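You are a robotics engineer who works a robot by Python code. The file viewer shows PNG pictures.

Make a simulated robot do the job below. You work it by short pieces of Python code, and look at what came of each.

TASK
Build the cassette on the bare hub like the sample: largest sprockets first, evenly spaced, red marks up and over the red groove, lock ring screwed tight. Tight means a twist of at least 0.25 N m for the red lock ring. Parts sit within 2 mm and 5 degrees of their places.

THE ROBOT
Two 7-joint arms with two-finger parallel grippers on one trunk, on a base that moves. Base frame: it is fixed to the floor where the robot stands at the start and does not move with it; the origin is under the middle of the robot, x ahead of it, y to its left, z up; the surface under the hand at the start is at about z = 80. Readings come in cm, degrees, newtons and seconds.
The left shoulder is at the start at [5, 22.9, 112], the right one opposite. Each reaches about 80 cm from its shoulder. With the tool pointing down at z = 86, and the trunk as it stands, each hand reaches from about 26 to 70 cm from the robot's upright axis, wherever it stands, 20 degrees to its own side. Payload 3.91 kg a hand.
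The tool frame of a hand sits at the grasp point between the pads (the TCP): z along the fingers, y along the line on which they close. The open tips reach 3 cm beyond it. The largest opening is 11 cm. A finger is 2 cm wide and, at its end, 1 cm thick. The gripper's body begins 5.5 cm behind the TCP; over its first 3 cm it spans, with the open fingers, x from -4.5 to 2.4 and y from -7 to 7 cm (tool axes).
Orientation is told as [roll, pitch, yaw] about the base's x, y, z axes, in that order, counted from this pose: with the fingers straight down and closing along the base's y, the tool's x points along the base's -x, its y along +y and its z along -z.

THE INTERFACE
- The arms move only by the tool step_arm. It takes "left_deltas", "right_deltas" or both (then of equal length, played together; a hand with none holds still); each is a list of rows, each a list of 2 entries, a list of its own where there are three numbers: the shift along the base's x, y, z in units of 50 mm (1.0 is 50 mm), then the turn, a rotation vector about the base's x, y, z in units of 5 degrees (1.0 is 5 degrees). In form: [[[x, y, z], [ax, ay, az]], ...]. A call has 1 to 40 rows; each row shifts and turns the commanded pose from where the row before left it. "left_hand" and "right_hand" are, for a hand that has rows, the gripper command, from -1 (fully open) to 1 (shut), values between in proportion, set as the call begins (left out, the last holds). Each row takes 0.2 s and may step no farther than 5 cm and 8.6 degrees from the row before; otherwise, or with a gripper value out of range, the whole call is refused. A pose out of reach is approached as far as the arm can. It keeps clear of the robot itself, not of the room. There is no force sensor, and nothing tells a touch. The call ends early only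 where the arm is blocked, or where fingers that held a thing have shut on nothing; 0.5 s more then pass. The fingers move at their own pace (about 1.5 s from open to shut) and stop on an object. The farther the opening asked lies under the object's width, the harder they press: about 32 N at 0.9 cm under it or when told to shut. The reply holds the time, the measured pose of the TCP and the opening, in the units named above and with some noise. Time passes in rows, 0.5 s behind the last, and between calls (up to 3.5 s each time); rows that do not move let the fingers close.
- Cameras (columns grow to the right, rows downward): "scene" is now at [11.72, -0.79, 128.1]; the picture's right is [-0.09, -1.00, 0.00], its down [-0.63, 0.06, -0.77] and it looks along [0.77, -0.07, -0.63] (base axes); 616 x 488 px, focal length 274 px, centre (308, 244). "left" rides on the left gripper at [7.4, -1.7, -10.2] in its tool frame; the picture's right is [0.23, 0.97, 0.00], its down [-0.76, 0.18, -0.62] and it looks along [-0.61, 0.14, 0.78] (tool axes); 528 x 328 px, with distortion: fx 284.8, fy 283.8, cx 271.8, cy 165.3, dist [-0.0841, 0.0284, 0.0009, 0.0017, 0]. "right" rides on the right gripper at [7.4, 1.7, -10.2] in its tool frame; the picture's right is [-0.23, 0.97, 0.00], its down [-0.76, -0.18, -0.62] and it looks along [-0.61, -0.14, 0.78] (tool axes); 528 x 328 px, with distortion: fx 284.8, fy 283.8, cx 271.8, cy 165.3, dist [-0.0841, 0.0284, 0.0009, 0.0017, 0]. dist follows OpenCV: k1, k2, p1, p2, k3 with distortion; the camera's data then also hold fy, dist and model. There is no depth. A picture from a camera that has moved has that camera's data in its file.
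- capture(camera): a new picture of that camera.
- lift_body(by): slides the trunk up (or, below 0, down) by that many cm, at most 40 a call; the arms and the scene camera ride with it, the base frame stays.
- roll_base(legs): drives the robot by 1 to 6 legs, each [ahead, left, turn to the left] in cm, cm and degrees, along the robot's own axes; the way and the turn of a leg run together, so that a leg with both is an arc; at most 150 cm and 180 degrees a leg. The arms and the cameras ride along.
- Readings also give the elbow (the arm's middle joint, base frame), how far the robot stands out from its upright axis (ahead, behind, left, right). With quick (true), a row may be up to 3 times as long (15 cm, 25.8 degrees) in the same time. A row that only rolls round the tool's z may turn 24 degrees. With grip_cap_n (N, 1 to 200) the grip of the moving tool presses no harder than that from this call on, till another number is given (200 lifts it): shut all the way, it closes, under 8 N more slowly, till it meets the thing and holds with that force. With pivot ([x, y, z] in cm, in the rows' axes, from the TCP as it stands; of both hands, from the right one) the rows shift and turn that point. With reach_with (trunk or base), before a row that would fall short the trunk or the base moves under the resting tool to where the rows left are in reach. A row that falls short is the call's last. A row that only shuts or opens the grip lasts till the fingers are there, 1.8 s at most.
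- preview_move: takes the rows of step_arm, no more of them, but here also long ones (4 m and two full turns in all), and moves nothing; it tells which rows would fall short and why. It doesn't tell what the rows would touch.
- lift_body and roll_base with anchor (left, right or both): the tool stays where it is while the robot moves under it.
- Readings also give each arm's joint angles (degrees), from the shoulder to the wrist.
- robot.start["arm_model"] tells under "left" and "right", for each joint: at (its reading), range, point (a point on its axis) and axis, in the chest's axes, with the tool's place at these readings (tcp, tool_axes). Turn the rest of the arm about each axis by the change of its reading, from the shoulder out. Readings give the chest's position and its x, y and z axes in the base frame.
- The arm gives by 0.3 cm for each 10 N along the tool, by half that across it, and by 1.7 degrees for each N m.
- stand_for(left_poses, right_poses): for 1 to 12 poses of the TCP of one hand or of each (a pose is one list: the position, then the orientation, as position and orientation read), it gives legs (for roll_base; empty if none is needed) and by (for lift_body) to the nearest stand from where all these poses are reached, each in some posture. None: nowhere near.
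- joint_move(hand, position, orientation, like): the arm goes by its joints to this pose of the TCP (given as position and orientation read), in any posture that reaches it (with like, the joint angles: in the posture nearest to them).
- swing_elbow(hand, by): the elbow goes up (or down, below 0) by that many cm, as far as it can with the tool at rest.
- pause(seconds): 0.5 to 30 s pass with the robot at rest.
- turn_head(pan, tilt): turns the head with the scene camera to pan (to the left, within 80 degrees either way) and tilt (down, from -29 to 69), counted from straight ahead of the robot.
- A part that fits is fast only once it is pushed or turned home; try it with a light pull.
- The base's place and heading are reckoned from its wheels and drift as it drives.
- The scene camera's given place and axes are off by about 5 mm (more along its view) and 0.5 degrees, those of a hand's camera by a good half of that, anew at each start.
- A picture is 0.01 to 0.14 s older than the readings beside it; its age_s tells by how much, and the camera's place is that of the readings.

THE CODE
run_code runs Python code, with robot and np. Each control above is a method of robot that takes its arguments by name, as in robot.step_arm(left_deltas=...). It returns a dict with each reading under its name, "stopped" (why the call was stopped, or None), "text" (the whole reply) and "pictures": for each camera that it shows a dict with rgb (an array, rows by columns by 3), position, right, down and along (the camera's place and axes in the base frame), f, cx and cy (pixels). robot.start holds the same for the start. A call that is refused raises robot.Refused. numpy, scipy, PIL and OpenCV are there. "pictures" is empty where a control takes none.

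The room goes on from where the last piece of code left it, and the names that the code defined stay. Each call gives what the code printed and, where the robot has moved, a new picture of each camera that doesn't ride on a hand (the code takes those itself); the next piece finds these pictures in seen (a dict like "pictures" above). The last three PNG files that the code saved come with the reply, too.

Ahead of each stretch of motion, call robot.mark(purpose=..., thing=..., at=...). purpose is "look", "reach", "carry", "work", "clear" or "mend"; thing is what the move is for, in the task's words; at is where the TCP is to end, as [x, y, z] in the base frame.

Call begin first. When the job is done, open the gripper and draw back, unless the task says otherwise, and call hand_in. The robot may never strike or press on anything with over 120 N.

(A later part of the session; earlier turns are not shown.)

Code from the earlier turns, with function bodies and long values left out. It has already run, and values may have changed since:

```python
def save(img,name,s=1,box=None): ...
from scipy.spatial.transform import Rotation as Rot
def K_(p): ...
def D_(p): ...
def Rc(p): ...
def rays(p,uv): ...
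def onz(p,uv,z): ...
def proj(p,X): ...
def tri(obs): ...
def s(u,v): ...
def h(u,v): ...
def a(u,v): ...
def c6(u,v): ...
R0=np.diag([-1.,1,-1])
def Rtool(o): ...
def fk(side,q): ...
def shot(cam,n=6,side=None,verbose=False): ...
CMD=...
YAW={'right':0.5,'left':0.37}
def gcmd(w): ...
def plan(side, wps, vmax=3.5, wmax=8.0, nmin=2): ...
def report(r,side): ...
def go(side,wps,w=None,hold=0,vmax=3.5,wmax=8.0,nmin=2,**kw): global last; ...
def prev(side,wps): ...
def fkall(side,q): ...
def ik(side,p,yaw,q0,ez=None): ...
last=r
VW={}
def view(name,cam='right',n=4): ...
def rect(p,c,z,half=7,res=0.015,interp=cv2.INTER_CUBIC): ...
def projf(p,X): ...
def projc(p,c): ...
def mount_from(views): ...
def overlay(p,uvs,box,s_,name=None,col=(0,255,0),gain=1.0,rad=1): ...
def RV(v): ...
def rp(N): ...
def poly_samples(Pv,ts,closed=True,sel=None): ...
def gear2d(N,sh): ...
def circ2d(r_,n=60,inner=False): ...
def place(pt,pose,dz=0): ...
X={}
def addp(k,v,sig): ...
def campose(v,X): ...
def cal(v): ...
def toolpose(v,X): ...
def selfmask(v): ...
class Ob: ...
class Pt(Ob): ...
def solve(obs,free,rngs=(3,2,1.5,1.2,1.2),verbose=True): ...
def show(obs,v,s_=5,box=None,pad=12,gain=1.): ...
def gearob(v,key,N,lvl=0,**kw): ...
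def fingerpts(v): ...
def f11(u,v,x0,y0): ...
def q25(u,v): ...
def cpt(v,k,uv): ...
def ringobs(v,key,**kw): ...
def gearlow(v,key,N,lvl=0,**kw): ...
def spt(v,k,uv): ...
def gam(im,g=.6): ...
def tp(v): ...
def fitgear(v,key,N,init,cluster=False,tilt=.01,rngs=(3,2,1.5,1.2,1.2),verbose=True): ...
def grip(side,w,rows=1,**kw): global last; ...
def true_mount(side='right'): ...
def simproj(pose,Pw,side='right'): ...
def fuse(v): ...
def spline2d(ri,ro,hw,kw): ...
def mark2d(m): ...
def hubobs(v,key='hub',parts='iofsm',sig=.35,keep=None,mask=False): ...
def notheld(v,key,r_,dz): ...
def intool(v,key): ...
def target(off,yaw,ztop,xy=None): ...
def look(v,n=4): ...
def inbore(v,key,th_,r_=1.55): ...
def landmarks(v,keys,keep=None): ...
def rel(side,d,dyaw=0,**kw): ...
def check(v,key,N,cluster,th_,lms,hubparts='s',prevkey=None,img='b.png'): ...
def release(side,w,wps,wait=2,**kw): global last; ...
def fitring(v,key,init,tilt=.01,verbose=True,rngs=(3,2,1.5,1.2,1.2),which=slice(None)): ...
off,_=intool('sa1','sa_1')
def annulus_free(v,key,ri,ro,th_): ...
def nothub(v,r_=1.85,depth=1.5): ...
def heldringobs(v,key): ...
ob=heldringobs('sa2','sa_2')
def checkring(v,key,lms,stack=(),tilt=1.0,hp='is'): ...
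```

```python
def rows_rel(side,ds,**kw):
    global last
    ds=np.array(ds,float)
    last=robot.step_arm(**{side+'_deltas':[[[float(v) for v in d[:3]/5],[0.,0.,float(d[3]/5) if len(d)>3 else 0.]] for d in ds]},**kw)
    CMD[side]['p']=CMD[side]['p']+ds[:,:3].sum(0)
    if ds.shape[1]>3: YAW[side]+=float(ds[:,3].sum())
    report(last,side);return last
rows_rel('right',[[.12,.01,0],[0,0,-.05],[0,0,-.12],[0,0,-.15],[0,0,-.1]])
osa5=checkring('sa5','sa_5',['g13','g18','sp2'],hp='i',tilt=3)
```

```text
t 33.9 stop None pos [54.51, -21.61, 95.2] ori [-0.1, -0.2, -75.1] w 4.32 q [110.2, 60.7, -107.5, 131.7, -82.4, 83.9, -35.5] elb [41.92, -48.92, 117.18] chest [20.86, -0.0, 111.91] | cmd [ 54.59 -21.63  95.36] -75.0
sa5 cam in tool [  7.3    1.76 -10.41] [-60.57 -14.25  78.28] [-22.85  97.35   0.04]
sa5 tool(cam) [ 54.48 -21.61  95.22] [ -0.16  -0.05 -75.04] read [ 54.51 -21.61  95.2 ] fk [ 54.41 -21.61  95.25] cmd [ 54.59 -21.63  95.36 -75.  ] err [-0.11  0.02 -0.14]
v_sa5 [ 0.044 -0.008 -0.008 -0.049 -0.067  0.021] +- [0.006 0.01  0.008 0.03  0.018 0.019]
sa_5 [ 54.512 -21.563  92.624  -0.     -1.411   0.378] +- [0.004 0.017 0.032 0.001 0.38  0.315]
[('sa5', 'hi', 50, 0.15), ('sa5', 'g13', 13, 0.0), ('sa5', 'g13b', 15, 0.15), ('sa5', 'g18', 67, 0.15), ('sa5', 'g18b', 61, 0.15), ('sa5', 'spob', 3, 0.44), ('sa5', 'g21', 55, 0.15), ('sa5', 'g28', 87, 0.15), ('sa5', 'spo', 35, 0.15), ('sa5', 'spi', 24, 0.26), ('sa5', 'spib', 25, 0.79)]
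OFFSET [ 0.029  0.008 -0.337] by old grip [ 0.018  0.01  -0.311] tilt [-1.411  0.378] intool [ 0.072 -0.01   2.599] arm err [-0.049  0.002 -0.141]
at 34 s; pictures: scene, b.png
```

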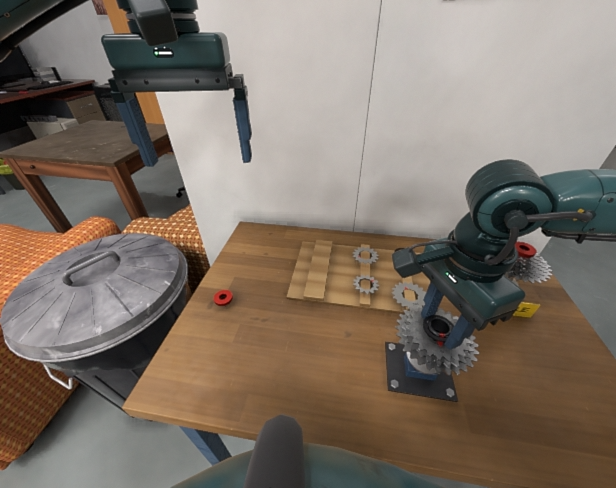

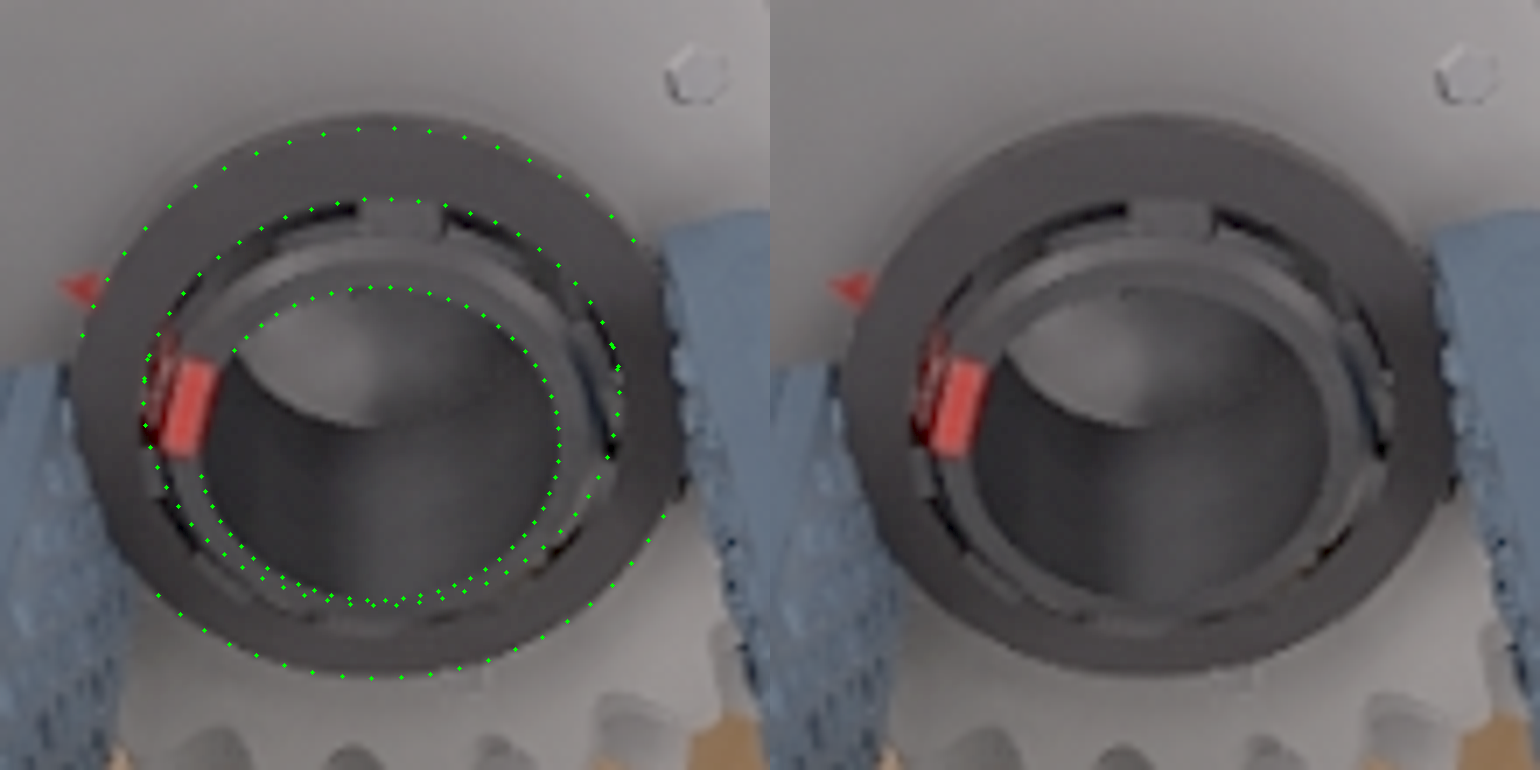

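```python
rows_rel('right',[[-.02,0,-.2],[-.01,0,-.28],[0,0,-.2]])
c=CMD['right']['p'].copy()
robot.mark(purpose="clear",thing="first spacer",at=[54.8,-21.7,97.5])
release('right',5.8,[(c[0],c[1],96.3,-75),(c[0]+.3,c[1],97.5,-77)],vmax=2.5)
p=look('sa6')
addp('sa_6',np.r_[X['hub'][:2],X['hub'][2]-1.17,0,0,0],[1,1,1,1e-3,3,3])
o_=[Ob('sa6',lambda X:place(circ2d(X['spd'][1]),X['sa_6']),['sa_6','spd'],name='spo',face='all',keep=nothub('sa6',1.8,.3))]+hubobs('sa6',parts='im')+[gearob('sa6','clh',21),gearob('sa6','clh',28,2)]+landmarks('sa6',['g18'])
solve(o_,['v_sa6','sa_6'],rngs=(2.5,2,1.5,1.2));print(X['sa_6'][:3]-X['hub'][:3])
save(gam(show(o_,'sa6',6,box=(170,0,390,170))),'a.png')
```

```text
t 34.9 stop None pos [54.59, -21.6, 94.69] ori [-0.2, -0.2, -75.1] w 4.32 q [109.5, 60.7, -107.8, 131.7, -83.3, 83.4, -35.3] elb [42.26, -48.59, 116.74] chest [20.87, 0.01, 111.91] | cmd [ 54.56 -21.63  94.68] -75.0
t 36.5 stop None pos [54.92, -21.62, 97.4] ori [-0.1, -0.1, -77.0] w 5.81 q [112.2, 60.3, -105.0, 130.3, -78.8, 86.6, -34.5] elb [42.04, -48.8, 117.77] chest [20.87, 0.01, 111.91] | cmd [ 54.86 -21.63  97.5 ] -77.0
sa6 cam in tool [  7.4    1.73 -10.44] [-60.82 -13.93  78.15] [-22.39  97.46  -0.05]
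sa6 tool(cam) [ 54.9  -21.58  97.45] [ -0.13  -0.07 -76.86] read [ 54.92 -21.62  97.4 ] fk [ 54.82 -21.56  97.48] cmd [ 54.86 -21.63  97.5  -77.  ] err [ 0.03  0.05 -0.05]
v_sa6 [-0.02   0.046  0.    -0.084 -0.048  0.139] +- [0.008 0.01  0.01  0.029 0.022 0.02 ]
sa_6 [ 54.493 -21.531  91.768  -0.     -4.16    0.26 ] +- [0.005 0.018 0.037 0.001 0.98  0.649]
[('sa6', 'spo', 43, 0.15), ('sa6', 'hi', 47, 0.3), ('sa6', 'hm', 20, 0.37), ('sa6', 'g21', 71, 0.15), ('sa6', 'g28', 93, 0.29), ('sa6', 'g18', 67, 0.14), ('sa6', 'g18b', 61, 0.29)]
[ 0.01  0.04 -1.19]
at 37 s; pictures: scene, a.png
```

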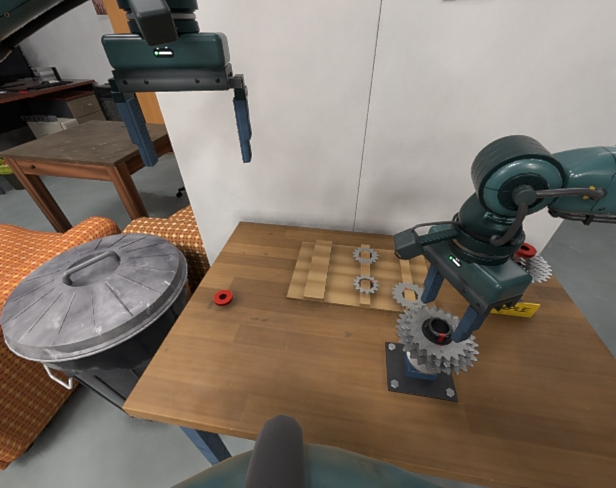

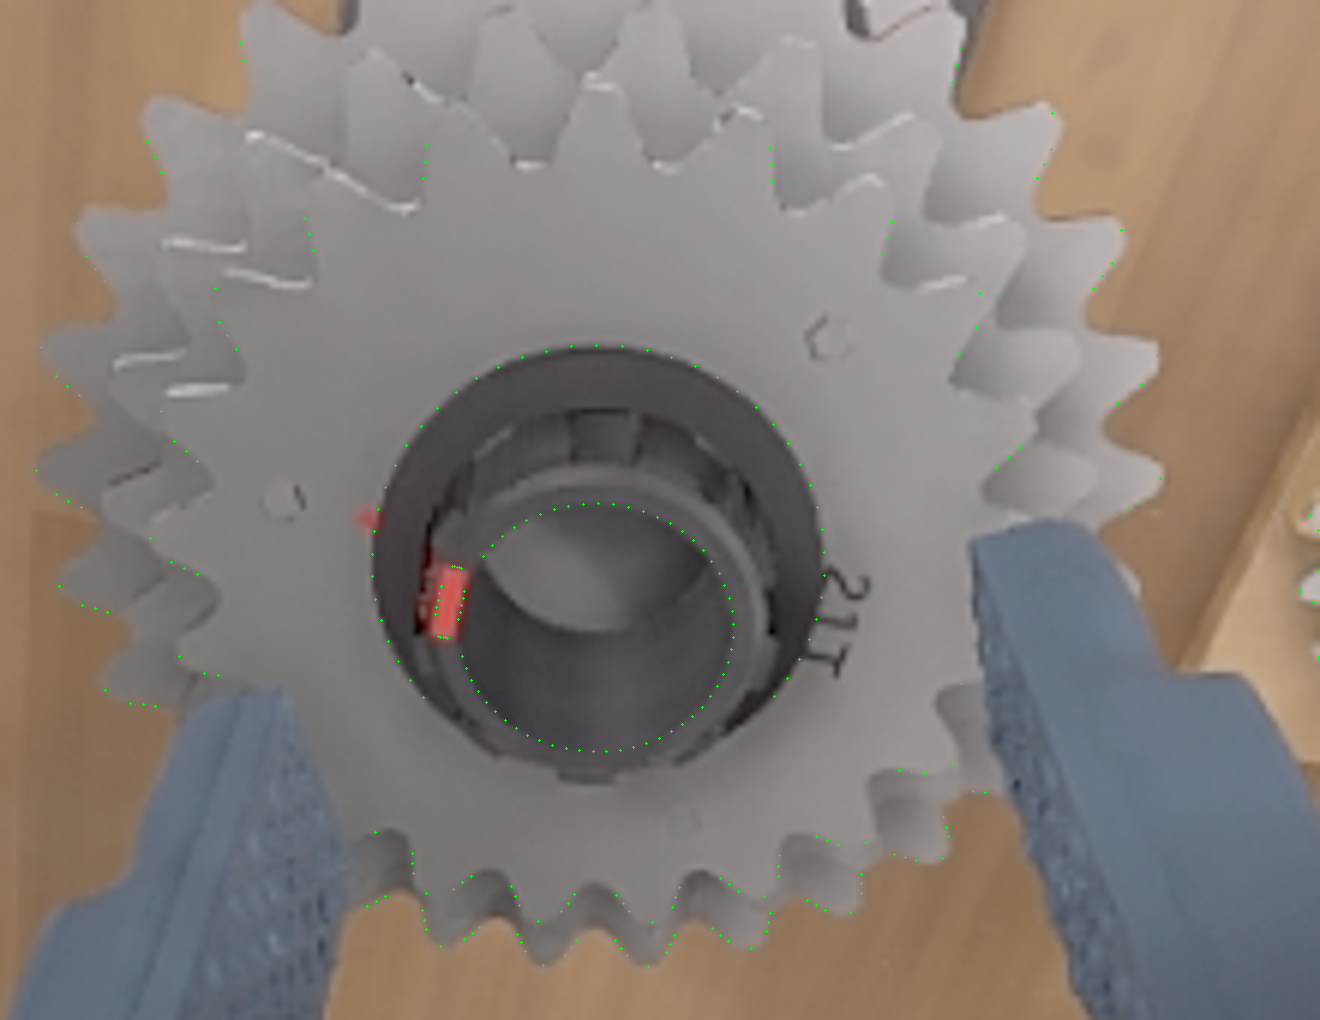

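```python
g=X['g18'];yg=g[3]-170
robot.mark(purpose="reach",thing="18-tooth sprocket",at=[float(g[0]),float(g[1]),float(g[2]+2.6)])
go('right',[(62,-23.4,98,-113),(68,-24.9,95.5,-146),(g[0]-.05,g[1],91,yg),(g[0]-.05,g[1],85.6,yg)],w=9.0,vmax=3,wmax=8.4)
p=look('ga0')
ob=fitgear('ga0','ga_0',18,X['g18'])
t,_=toolpose('ga0',X);print(X['ga_0'][:3]-t,intool('ga0','ga_0'))
save(show(ob,'ga0',2.5,box=(0,0,528,328)),'a.png')
```

```text
t 39.9 stop None pos [69.48, -25.43, 85.42] ori [-0.2, 0.0, -163.4] w 9.02 q [98.2, 47.6, -115.3, 94.7, -85.6, 70.5, 28.9] elb [48.04, -44.59, 114.52] chest [20.87, 0.01, 111.97] | cmd [ 69.63 -25.32  85.6 ] -163.61
ga0 cam in tool [  7.4    1.66 -10.25] [-60.95 -14.16  78.02] [-22.71  97.39  -0.07]
ga0 tool(cam) [ 69.5  -25.47  85.4 ] [  -0.2    -0.14 -163.38] read [ 69.48 -25.43  85.42] fk [ 69.44 -25.51  85.43] cmd [  69.63  -25.32   85.6  -163.61] err [-0.13 -0.16 -0.2 ]
ga_0 [ 69.564 -25.218  81.751   6.457  -0.      0.   ] +- [0.009 0.003 0.015 0.045 0.01  0.01 ]
[('ga0', 'g18', 75, 0.15), ('ga0', 'g18b', 51, 0.29)]
  in tool [ 0.14 -0.21  3.65]
[ 0.07  0.26 -3.65] (array([ 0.14, -0.21,  3.65]), np.float64(169.8328998797161))
at 40 s; pictures: scene, a.png
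```

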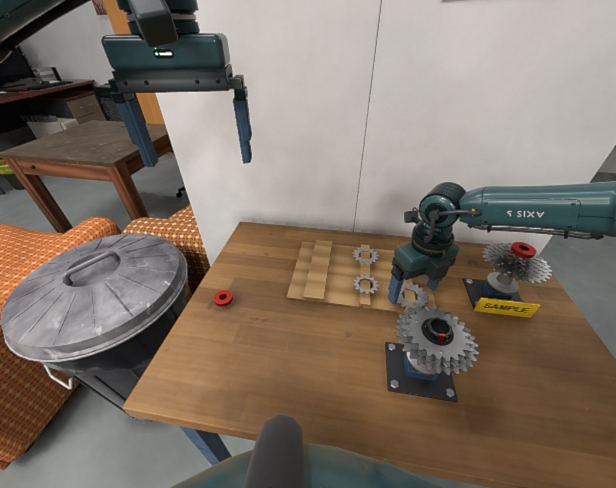

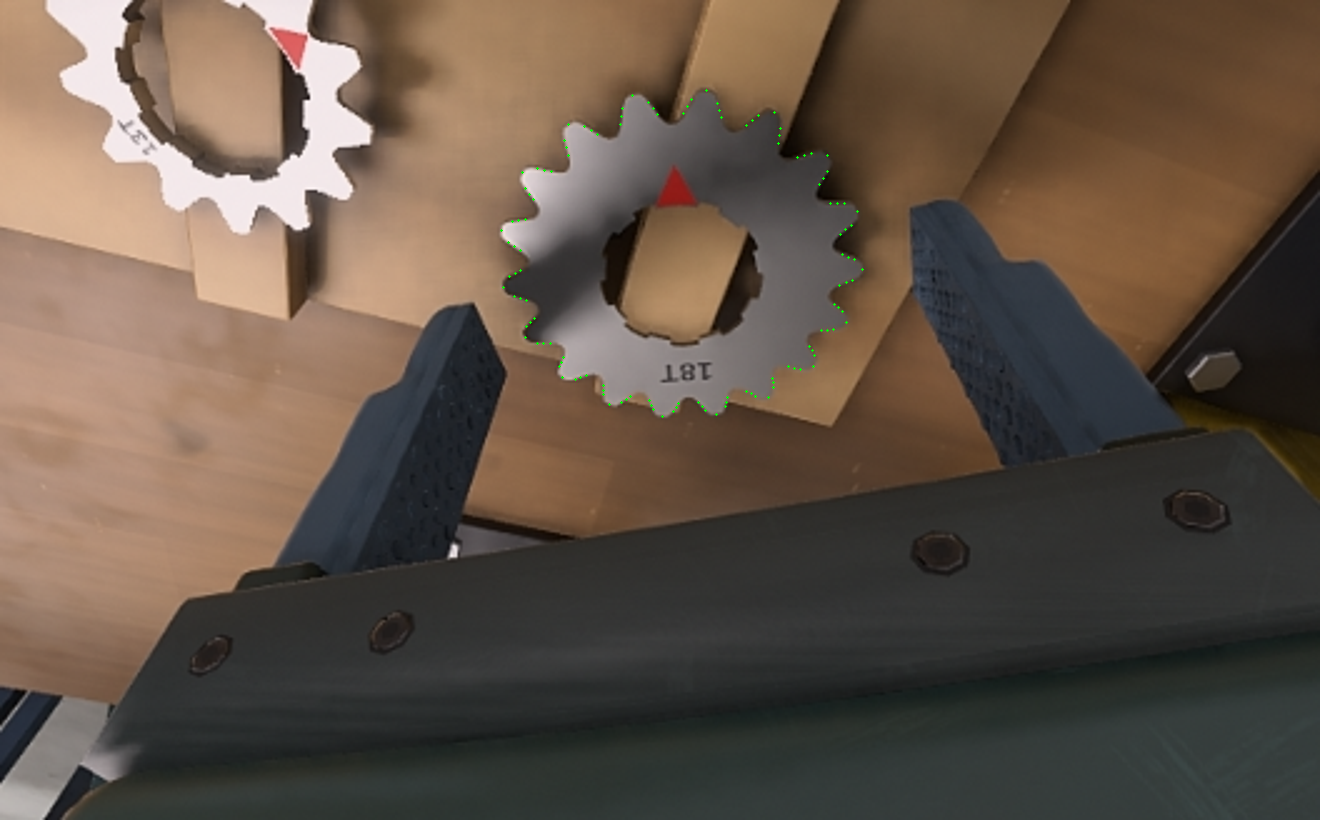

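```python
rel('right',[.05,.20,-1.1],vmax=1.0)
grip('right',6.4,grip_cap_n=32)
p=look('ga1')
ob=fitgear('ga1','ga_1',18,X['ga_0'],tilt=3)
off,dph=intool('ga1','ga_1');print(off,dph)
save(show(ob,'ga1',2.5,box=(0,0,528,328)),'a.png')
```

```text
t 41.5 stop None pos [69.79, -25.18, 84.3] ori [-0.2, 0.0, -163.4] w 9.02 q [96.7, 46.5, -115.4, 93.6, -86.2, 69.2, 29.1] elb [48.85, -44.13, 113.85] chest [20.87, 0.01, 111.97] | cmd [ 69.68 -25.12  84.5 ] -163.61
t 42.0 stop None pos [69.79, -25.18, 84.3] ori [-0.2, 0.0, -163.4] w 7.48 q [96.7, 46.5, -115.4, 93.5, -86.2, 69.2, 29.1] elb [48.85, -44.13, 113.85] chest [20.86, 0.01, 111.97] | cmd [ 69.68 -25.12  84.5 ] -163.61
ga1 cam in tool [  7.42   1.64 -10.21] [-60.85 -14.03  78.1 ] [-22.73  97.39  -0.21]
ga1 tool(cam) [ 69.8  -25.16  84.26] [  -0.2    -0.06 -163.4 ] read [ 69.79 -25.18  84.3 ] fk [ 69.73 -25.14  84.29] cmd [  69.68  -25.12   84.5  -163.61] err [ 0.12 -0.04 -0.24]
ga_1 [ 69.609 -25.189  81.777   6.106   0.184  -0.023] +- [0.01  0.003 0.015 0.055 0.139 0.142]
[('ga1', 'g18', 71, 0.14), ('ga1', 'g18b', 53, 0.28)]
  in tool [-0.19 -0.02  2.48]
[-0.19 -0.02  2.48] 169.50639654287735
at 42 s; pictures: scene, a.png
```

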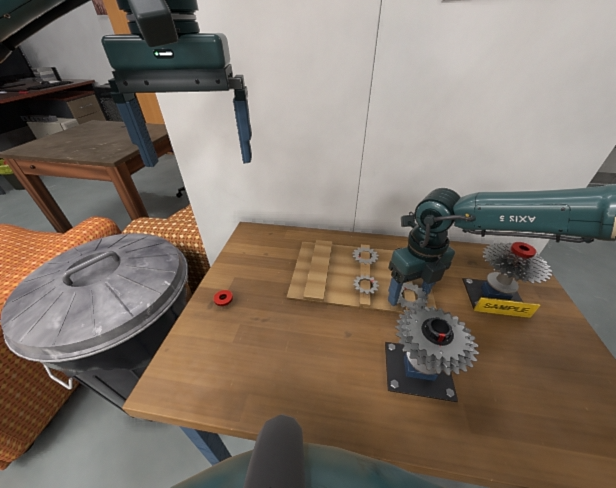

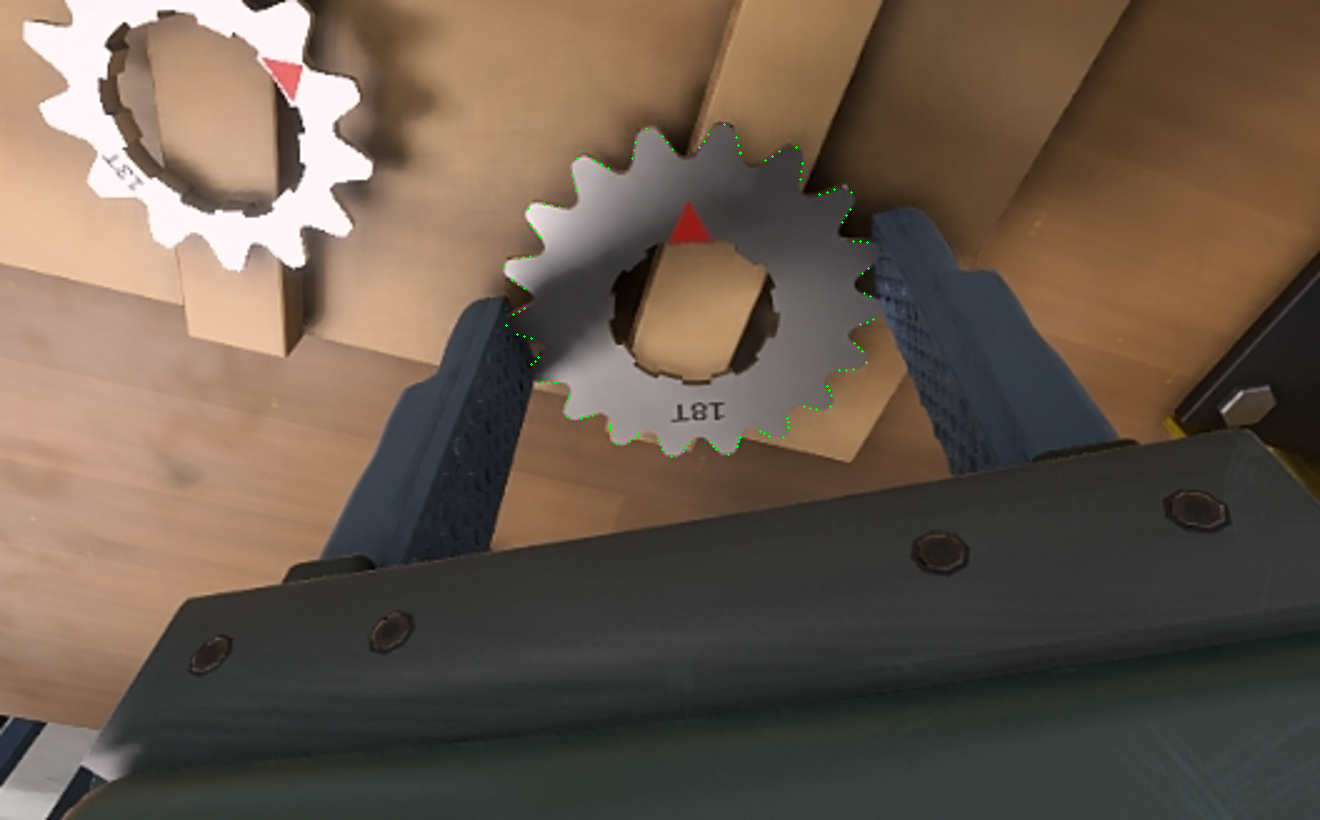

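```python
yw=(X['hub'][3]+.05-dph+180)%360-180
T=target(off,yw,X['hub'][2]+.2+.35)-np.array([.13,.06,.05,0]);print(T)
c=CMD['right']['p'].copy();y_=YAW['right']
robot.mark(purpose="carry",thing="18-tooth sprocket onto the hub",at=[float(T[0]),float(T[1]),94.5])
go('right',[(c[0],c[1],88,y_),(68.5,-24.9,94,y_+30),(65,-24,97.5,y_+68),(T[0]+1.5,T[1]-.2,97.5,yw-3),(T[0]+.2,T[1],T[2]+.5,yw),tuple(T)],vmax=2.8,wmax=8.4)
def checkgear(v,key,N,lms,stack=(),th_=.2,hp='ism',tilt=2):
    p=look(v);addp('v_'+v,np.zeros(6),[.06]*3+[.08]*3)
    t,Rt=toolpose(v,X);e=Rot.from_matrix(Rt@R0).as_euler('xyz',degrees=True)
    ob=fitgear(v,key,N,np.r_[t+Rt@off,(e[2]+dph)%360],tilt=tilt,verbose=False,rngs=(2,1.5,1.2))
    fr=annulus_free(v,key,1.6,rp(N)+.35,th_)
    hb=hubobs(v,parts=hp,keep=fr if X[key][2]>X['hub'][2] else None)
    lm=landmarks(v,lms,keep=notheld(v,'clh',6.1,-1))+[gearob(v,'clh',21,keep=fr),gearob(v,'clh',28,2,keep=fr)]+[gearob(v,k,n_,keep=fr) for k,n_ in stack]
    solve(hb+lm+ob,['v_'+v,key],rngs=(2.5,2,1.5,1.2,1.2))
    with np.printoptions(precision=3): 
        t,Rt=toolpose(v,X)
        print('OFFSET',X[key][:4]-X['hub'],'tilt',X[key][4:],'intool',intool(v,key),'arm err',t-p['cmd'][:3])
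        addp('hub_t',X['hub'],[.2,.2,.02,2]);ht=hubobs(v,key='hub_t',parts=hp,keep=hb[0].keep if False else (fr if X[key][2]>X['hub'][2] else None))
        solve(ht,['hub_t'],rngs=(1.5,1.2),verbose=False);print('direct',X[key][:4]-X['hub_t'])
    save(np.hstack([gam(show(hb+ob,v,8,box=(230,68,326,164))),gam(overlay(p,[],(230,68,326,164),8))]),'b.png')
    save(show(lm+ob,v,2.5,box=(0,0,528,328)),'a.png')
    return hb+lm+ob
oga2=checkgear('ga2','ga_2',18,[])
```

```text
[ 54.16 -21.6   95.94  -3.08]
t 47.2 stop None pos [54.13, -21.41, 95.99] ori [0.0, 0.1, -3.2] w 7.47 q [107.9, 61.2, -103.2, 132.3, -81.9, 86.2, -106.6] elb [41.91, -48.82, 116.55] chest [20.87, 0.01, 111.93] | cmd [ 54.16 -21.6   95.94] -3.08
ga2 cam in tool [  7.36   1.53 -10.36] [-60.74 -14.28  78.14] [-22.86  97.35   0.01]
ga2 tool(cam) [ 54.11 -21.47  95.97] [ 0.04  0.1  -3.17] read [ 54.13 -21.41  95.99] fk [ 54.08 -21.44  95.97] cmd [ 54.16 -21.6   95.94  -3.08] err [-0.06  0.13  0.03]
  in tool [-0.21 -0.02  2.5 ]
v_ga2 [ 0.004 -0.032 -0.009 -0.2    0.047  0.255] +- [0.018 0.018 0.014 0.058 0.067 0.048]
ga_2 [ 54.314 -21.549  93.462 166.521  -0.027   0.365] +- [0.012 0.005 0.019 0.072 0.159 0.159]
[('ga2', 'hi', 52, 0.3), ('ga2', 'hs', 17, 0.16), ('ga2', 'hm', 20, 0.44), ('ga2', 'g21', 23, 0.29), ('ga2', 'g28', 46, 0.28), ('ga2', 'g18', 70, 0.14), ('ga2', 'g18b', 47, 0.27)]
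OFFSET [-0.169  0.022  0.501  0.144] tilt [-0.027  0.365] intool (array([-0.208, -0.021,  2.499]), np.float64(169.4331913038894)) arm err [-0.051  0.093  0.019]
direct [-0.169  0.031  0.511 -0.403]
at 47 s; pictures: scene, b.png, a.png
```

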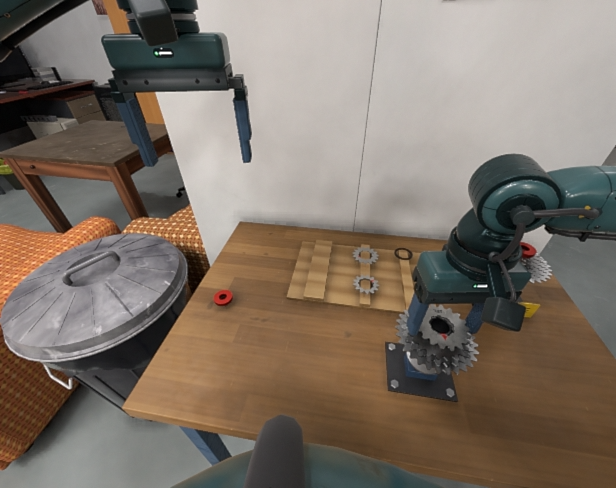

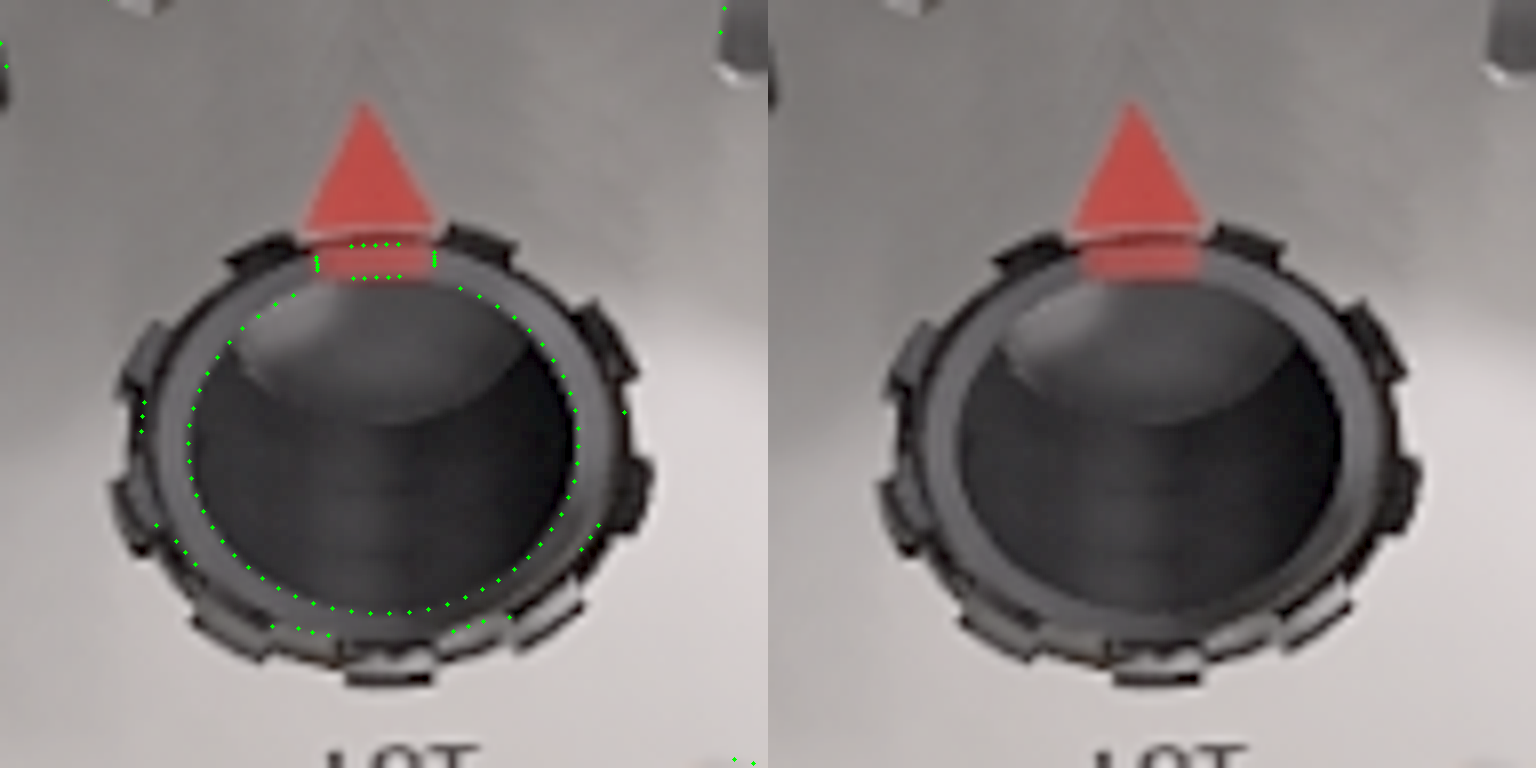

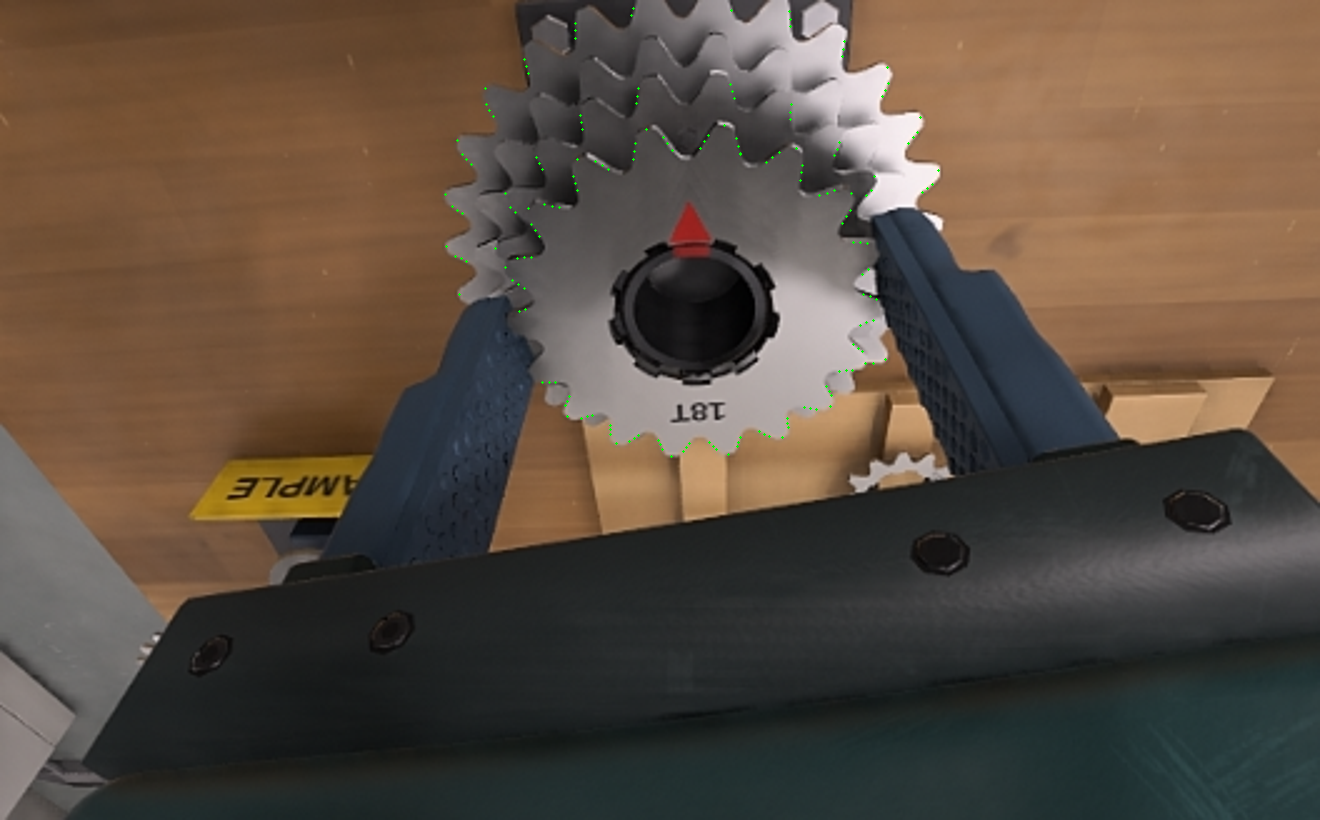

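```python
rows_rel('right',[[.17,0.0,-.17]])
oga3=checkgear('ga3','ga_3',18,[])
```

```text
t 47.9 stop None pos [54.27, -21.43, 95.83] ori [0.0, 0.1, -3.2] w 7.47 q [107.6, 61.2, -103.4, 132.1, -82.3, 86.0, -106.7] elb [42.19, -48.91, 116.81] chest [20.86, -0.0, 111.93] | cmd [ 54.33 -21.6   95.77] -3.08
ga3 cam in tool [  7.41   1.69 -10.22] [-60.78 -14.13  78.14] [-22.81  97.37  -0.14]
ga3 tool(cam) [ 54.23 -21.48  95.75] [ 0.05  0.1  -3.21] read [ 54.27 -21.43  95.83] fk [ 54.2  -21.5   95.74] cmd [ 54.33 -21.6   95.77  -3.08] err [-0.11  0.12 -0.03]
  in tool [-0.21 -0.02  2.5 ]
v_ga3 [-0.005 -0.034 -0.013 -0.235  0.068  0.272] +- [0.017 0.017 0.014 0.056 0.065 0.049]
ga_3 [ 54.42  -21.562  93.236 166.496  -0.145   0.341] +- [0.012 0.005 0.019 0.073 0.162 0.158]
[('ga3', 'hi', 52, 0.27), ('ga3', 'hs', 11, 0.59), ('ga3', 'hm', 20, 0.3), ('ga3', 'g21', 21, 0.32), ('ga3', 'g28', 46, 0.33), ('ga3', 'g18', 68, 0.14), ('ga3', 'g18b', 48, 0.16)]
OFFSET [-0.063  0.01   0.275  0.12 ] tilt [-0.145  0.341] intool (array([-0.208, -0.021,  2.499]), np.float64(169.43951845524245)) arm err [-0.114  0.081 -0.038]
direct [-0.066  0.021  0.295 -0.083]
at 48 s; pictures: scene, b.png, a.png
```

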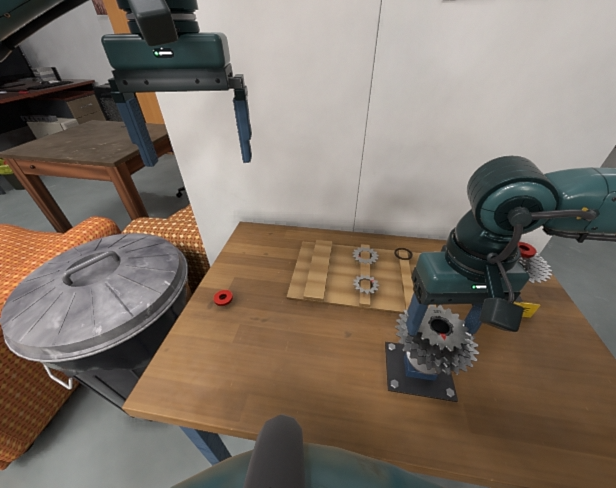

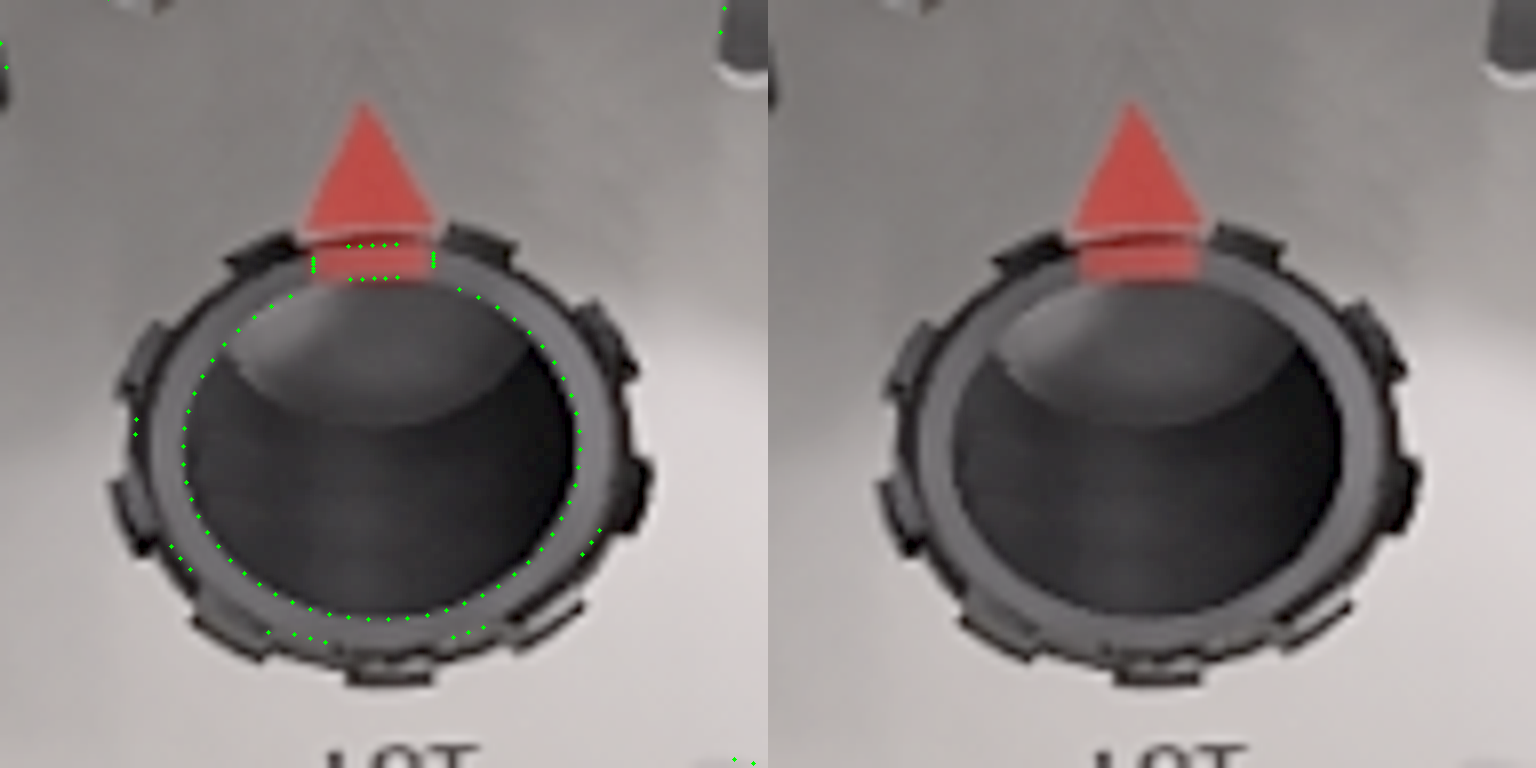

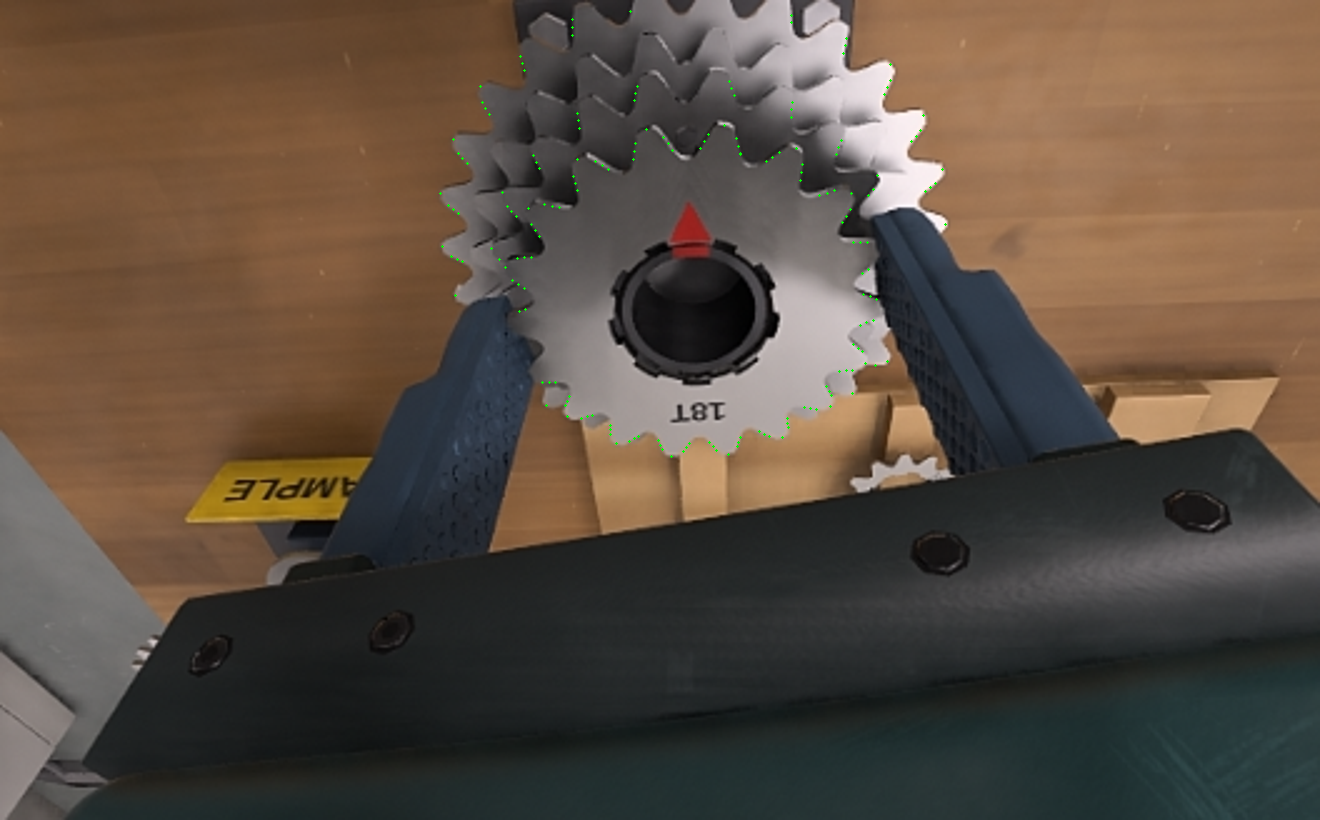

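```python
rows_rel('right',[[.04,-.01,-.08],[0,0,-.14],[0,0,-.14],[0,0,-.14],[0,0,-.1]])
oga4=checkgear('ga4','ga_4',18,[],hp='im')
```

```text
t 49.0 stop None pos [54.31, -21.55, 95.43] ori [0.1, 0.2, -3.2] w 7.47 q [107.1, 61.3, -103.5, 131.7, -82.7, 85.7, -107.2] elb [42.31, -49.15, 116.28] chest [20.78, -0.06, 112.01] | cmd [ 54.37 -21.61  95.17] -3.08
ga4 cam in tool [  7.35   1.69 -10.41] [-60.89 -14.02  78.07] [-22.6   97.41  -0.13]
ga4 tool(cam) [ 54.37 -21.58  95.46] [ 0.18  0.17 -3.17] read [ 54.31 -21.55  95.43] fk [ 54.4  -21.58  95.48] cmd [ 54.37 -21.61  95.17  -3.08] err [-0.    0.04  0.29]
  in tool [-0.21 -0.02  2.5 ]
v_ga4 [-0.001 -0.009  0.046 -0.238  0.071  0.265] +- [0.017 0.016 0.013 0.055 0.063 0.047]
ga_4 [ 54.566 -21.629  93.005 166.555   0.084   0.574] +- [0.012 0.005 0.02  0.072 0.16  0.157]
[('ga4', 'hi', 53, 0.3), ('ga4', 'hm', 19, 0.6), ('ga4', 'g21', 23, 0.43), ('ga4', 'g28', 48, 0.29), ('ga4', 'g18', 68, 0.14), ('ga4', 'g18b', 49, 0.15)]
OFFSET [ 0.083 -0.058  0.044  0.178] tilt [0.084 0.574] intool (array([-0.211, -0.02 ,  2.504]), np.float64(169.46085865349838)) arm err [-0.009  0.018  0.336]
direct [ 0.083 -0.045  0.064 -0.434]
at 49 s; pictures: scene, b.png, a.png
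```

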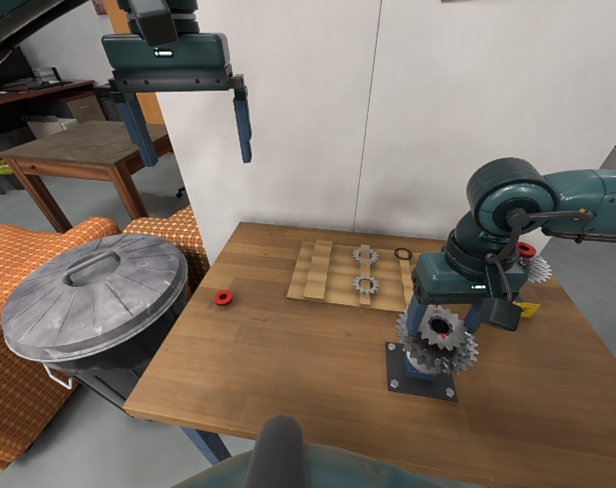

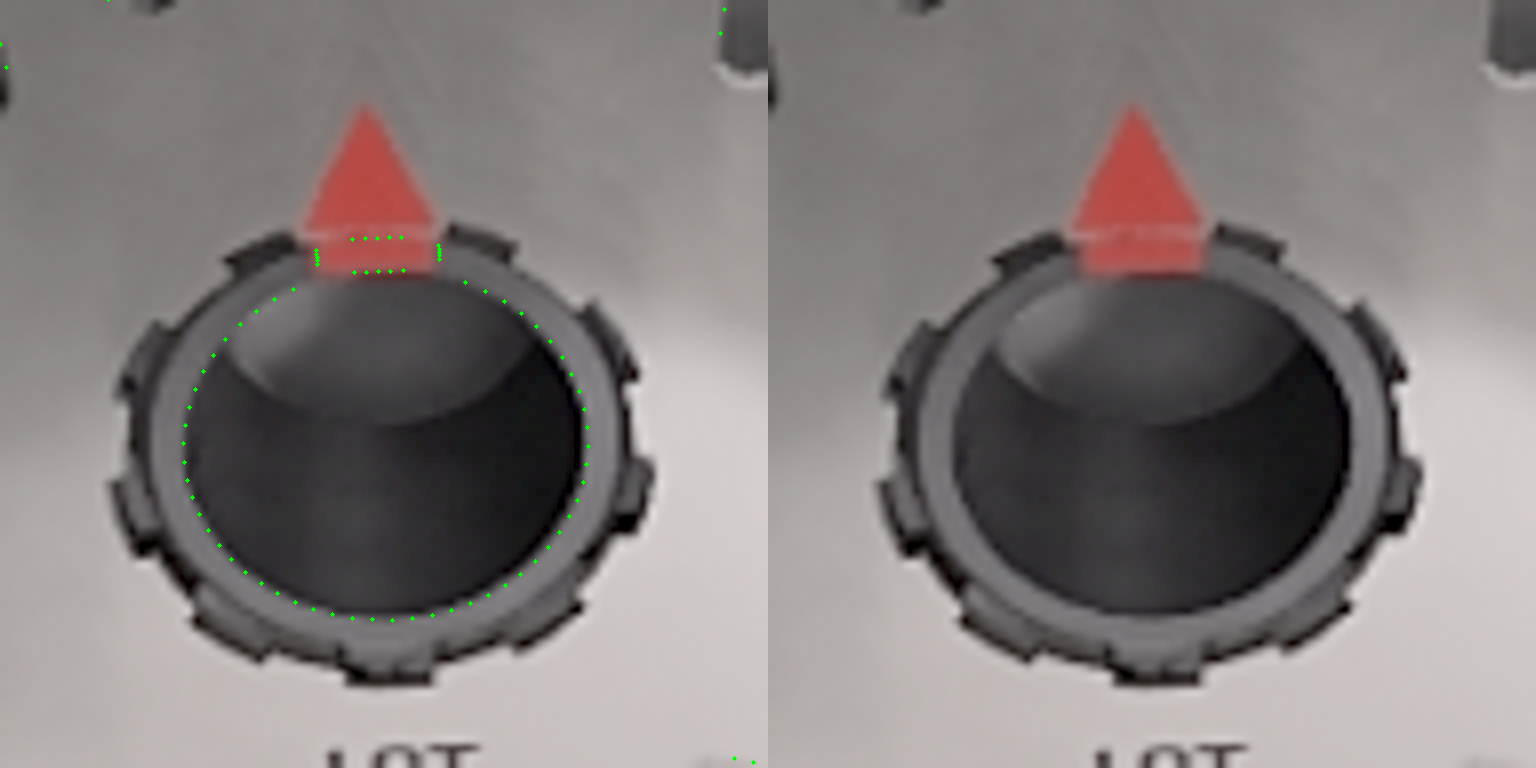

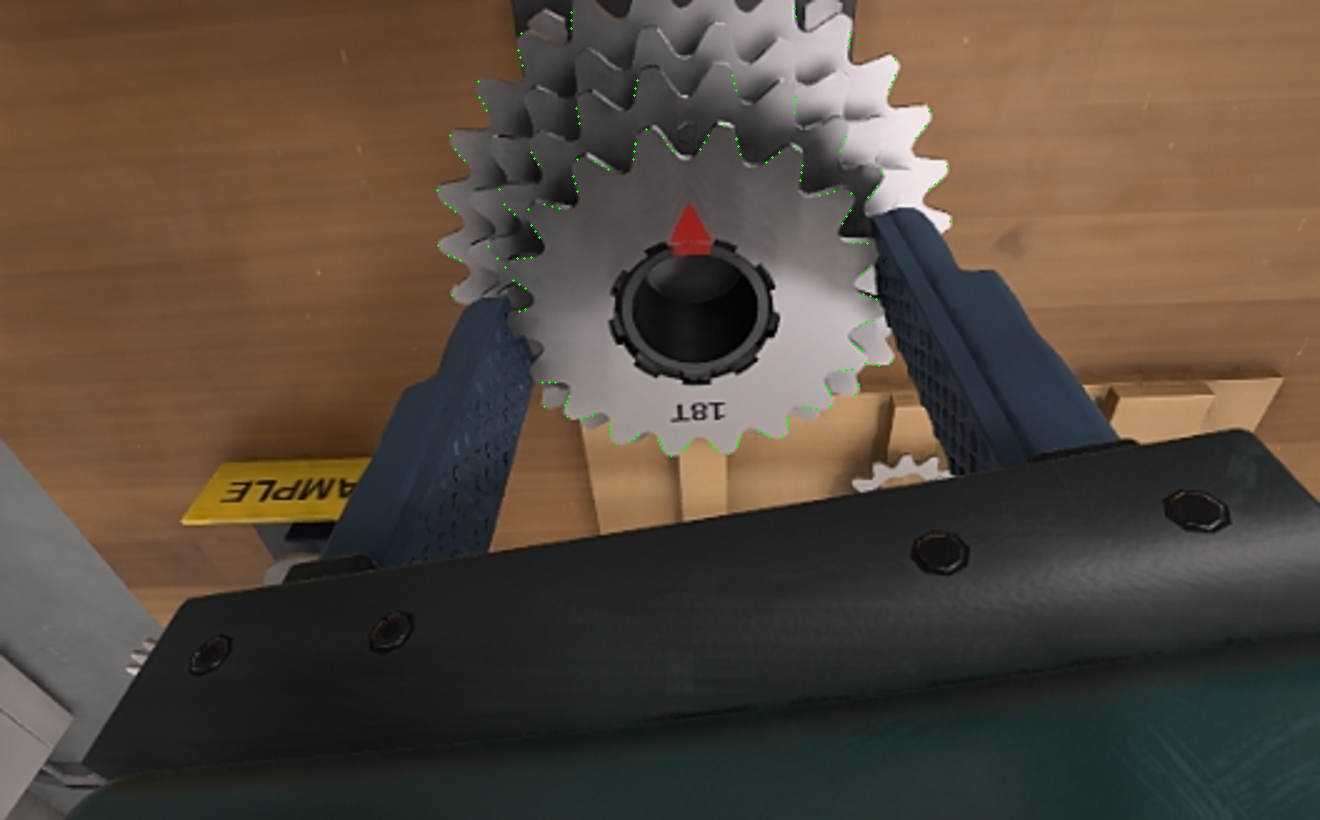

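```python
rows_rel('right',[[-.06,.03,.18],[-.05,.02,0],[-.05,.02,0]])
oga5=checkgear('ga5','ga_5',18,[],hp='im')
```

```text
t 49.7 stop None pos [54.3, -21.57, 95.24] ori [0.0, 0.2, -3.2] w 7.47 q [108.3, 61.0, -105.2, 131.9, -82.8, 84.8, -106.9] elb [42.19, -48.92, 116.67] chest [20.82, 0.1, 112.05] | cmd [ 54.21 -21.54  95.35] -3.08
ga5 cam in tool [  7.33   1.75 -10.32] [-60.81 -14.23  78.1 ] [-22.84  97.36  -0.04]
ga5 tool(cam) [ 54.34 -21.54  95.26] [ 0.08  0.13 -3.24] read [ 54.3  -21.57  95.24] fk [ 54.34 -21.52  95.31] cmd [ 54.21 -21.54  95.35  -3.08] err [ 0.12  0.   -0.09]
  in tool [-0.21 -0.02  2.5 ]
v_ga5 [-0.007 -0.013  0.014 -0.249  0.114  0.263] +- [0.015 0.016 0.013 0.053 0.058 0.043]
ga_5 [ 54.517 -21.606  92.771 166.44   -0.038   0.684] +- [0.012 0.005 0.019 0.069 0.156 0.155]
[('ga5', 'hi', 53, 0.29), ('ga5', 'hm', 20, 0.44), ('ga5', 'g21', 24, 0.46), ('ga5', 'g28', 56, 0.3), ('ga5', 'g18', 69, 0.14), ('ga5', 'g18b', 47, 0.16)]
OFFSET [ 0.034 -0.035 -0.19   0.063] tilt [-0.038  0.684] intool (array([-0.208, -0.02 ,  2.502]), np.float64(169.41747905694072)) arm err [ 0.106 -0.024 -0.08 ]
direct [ 0.036 -0.022 -0.175 -0.334]
at 50 s; pictures: scene, b.png, a.png
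```

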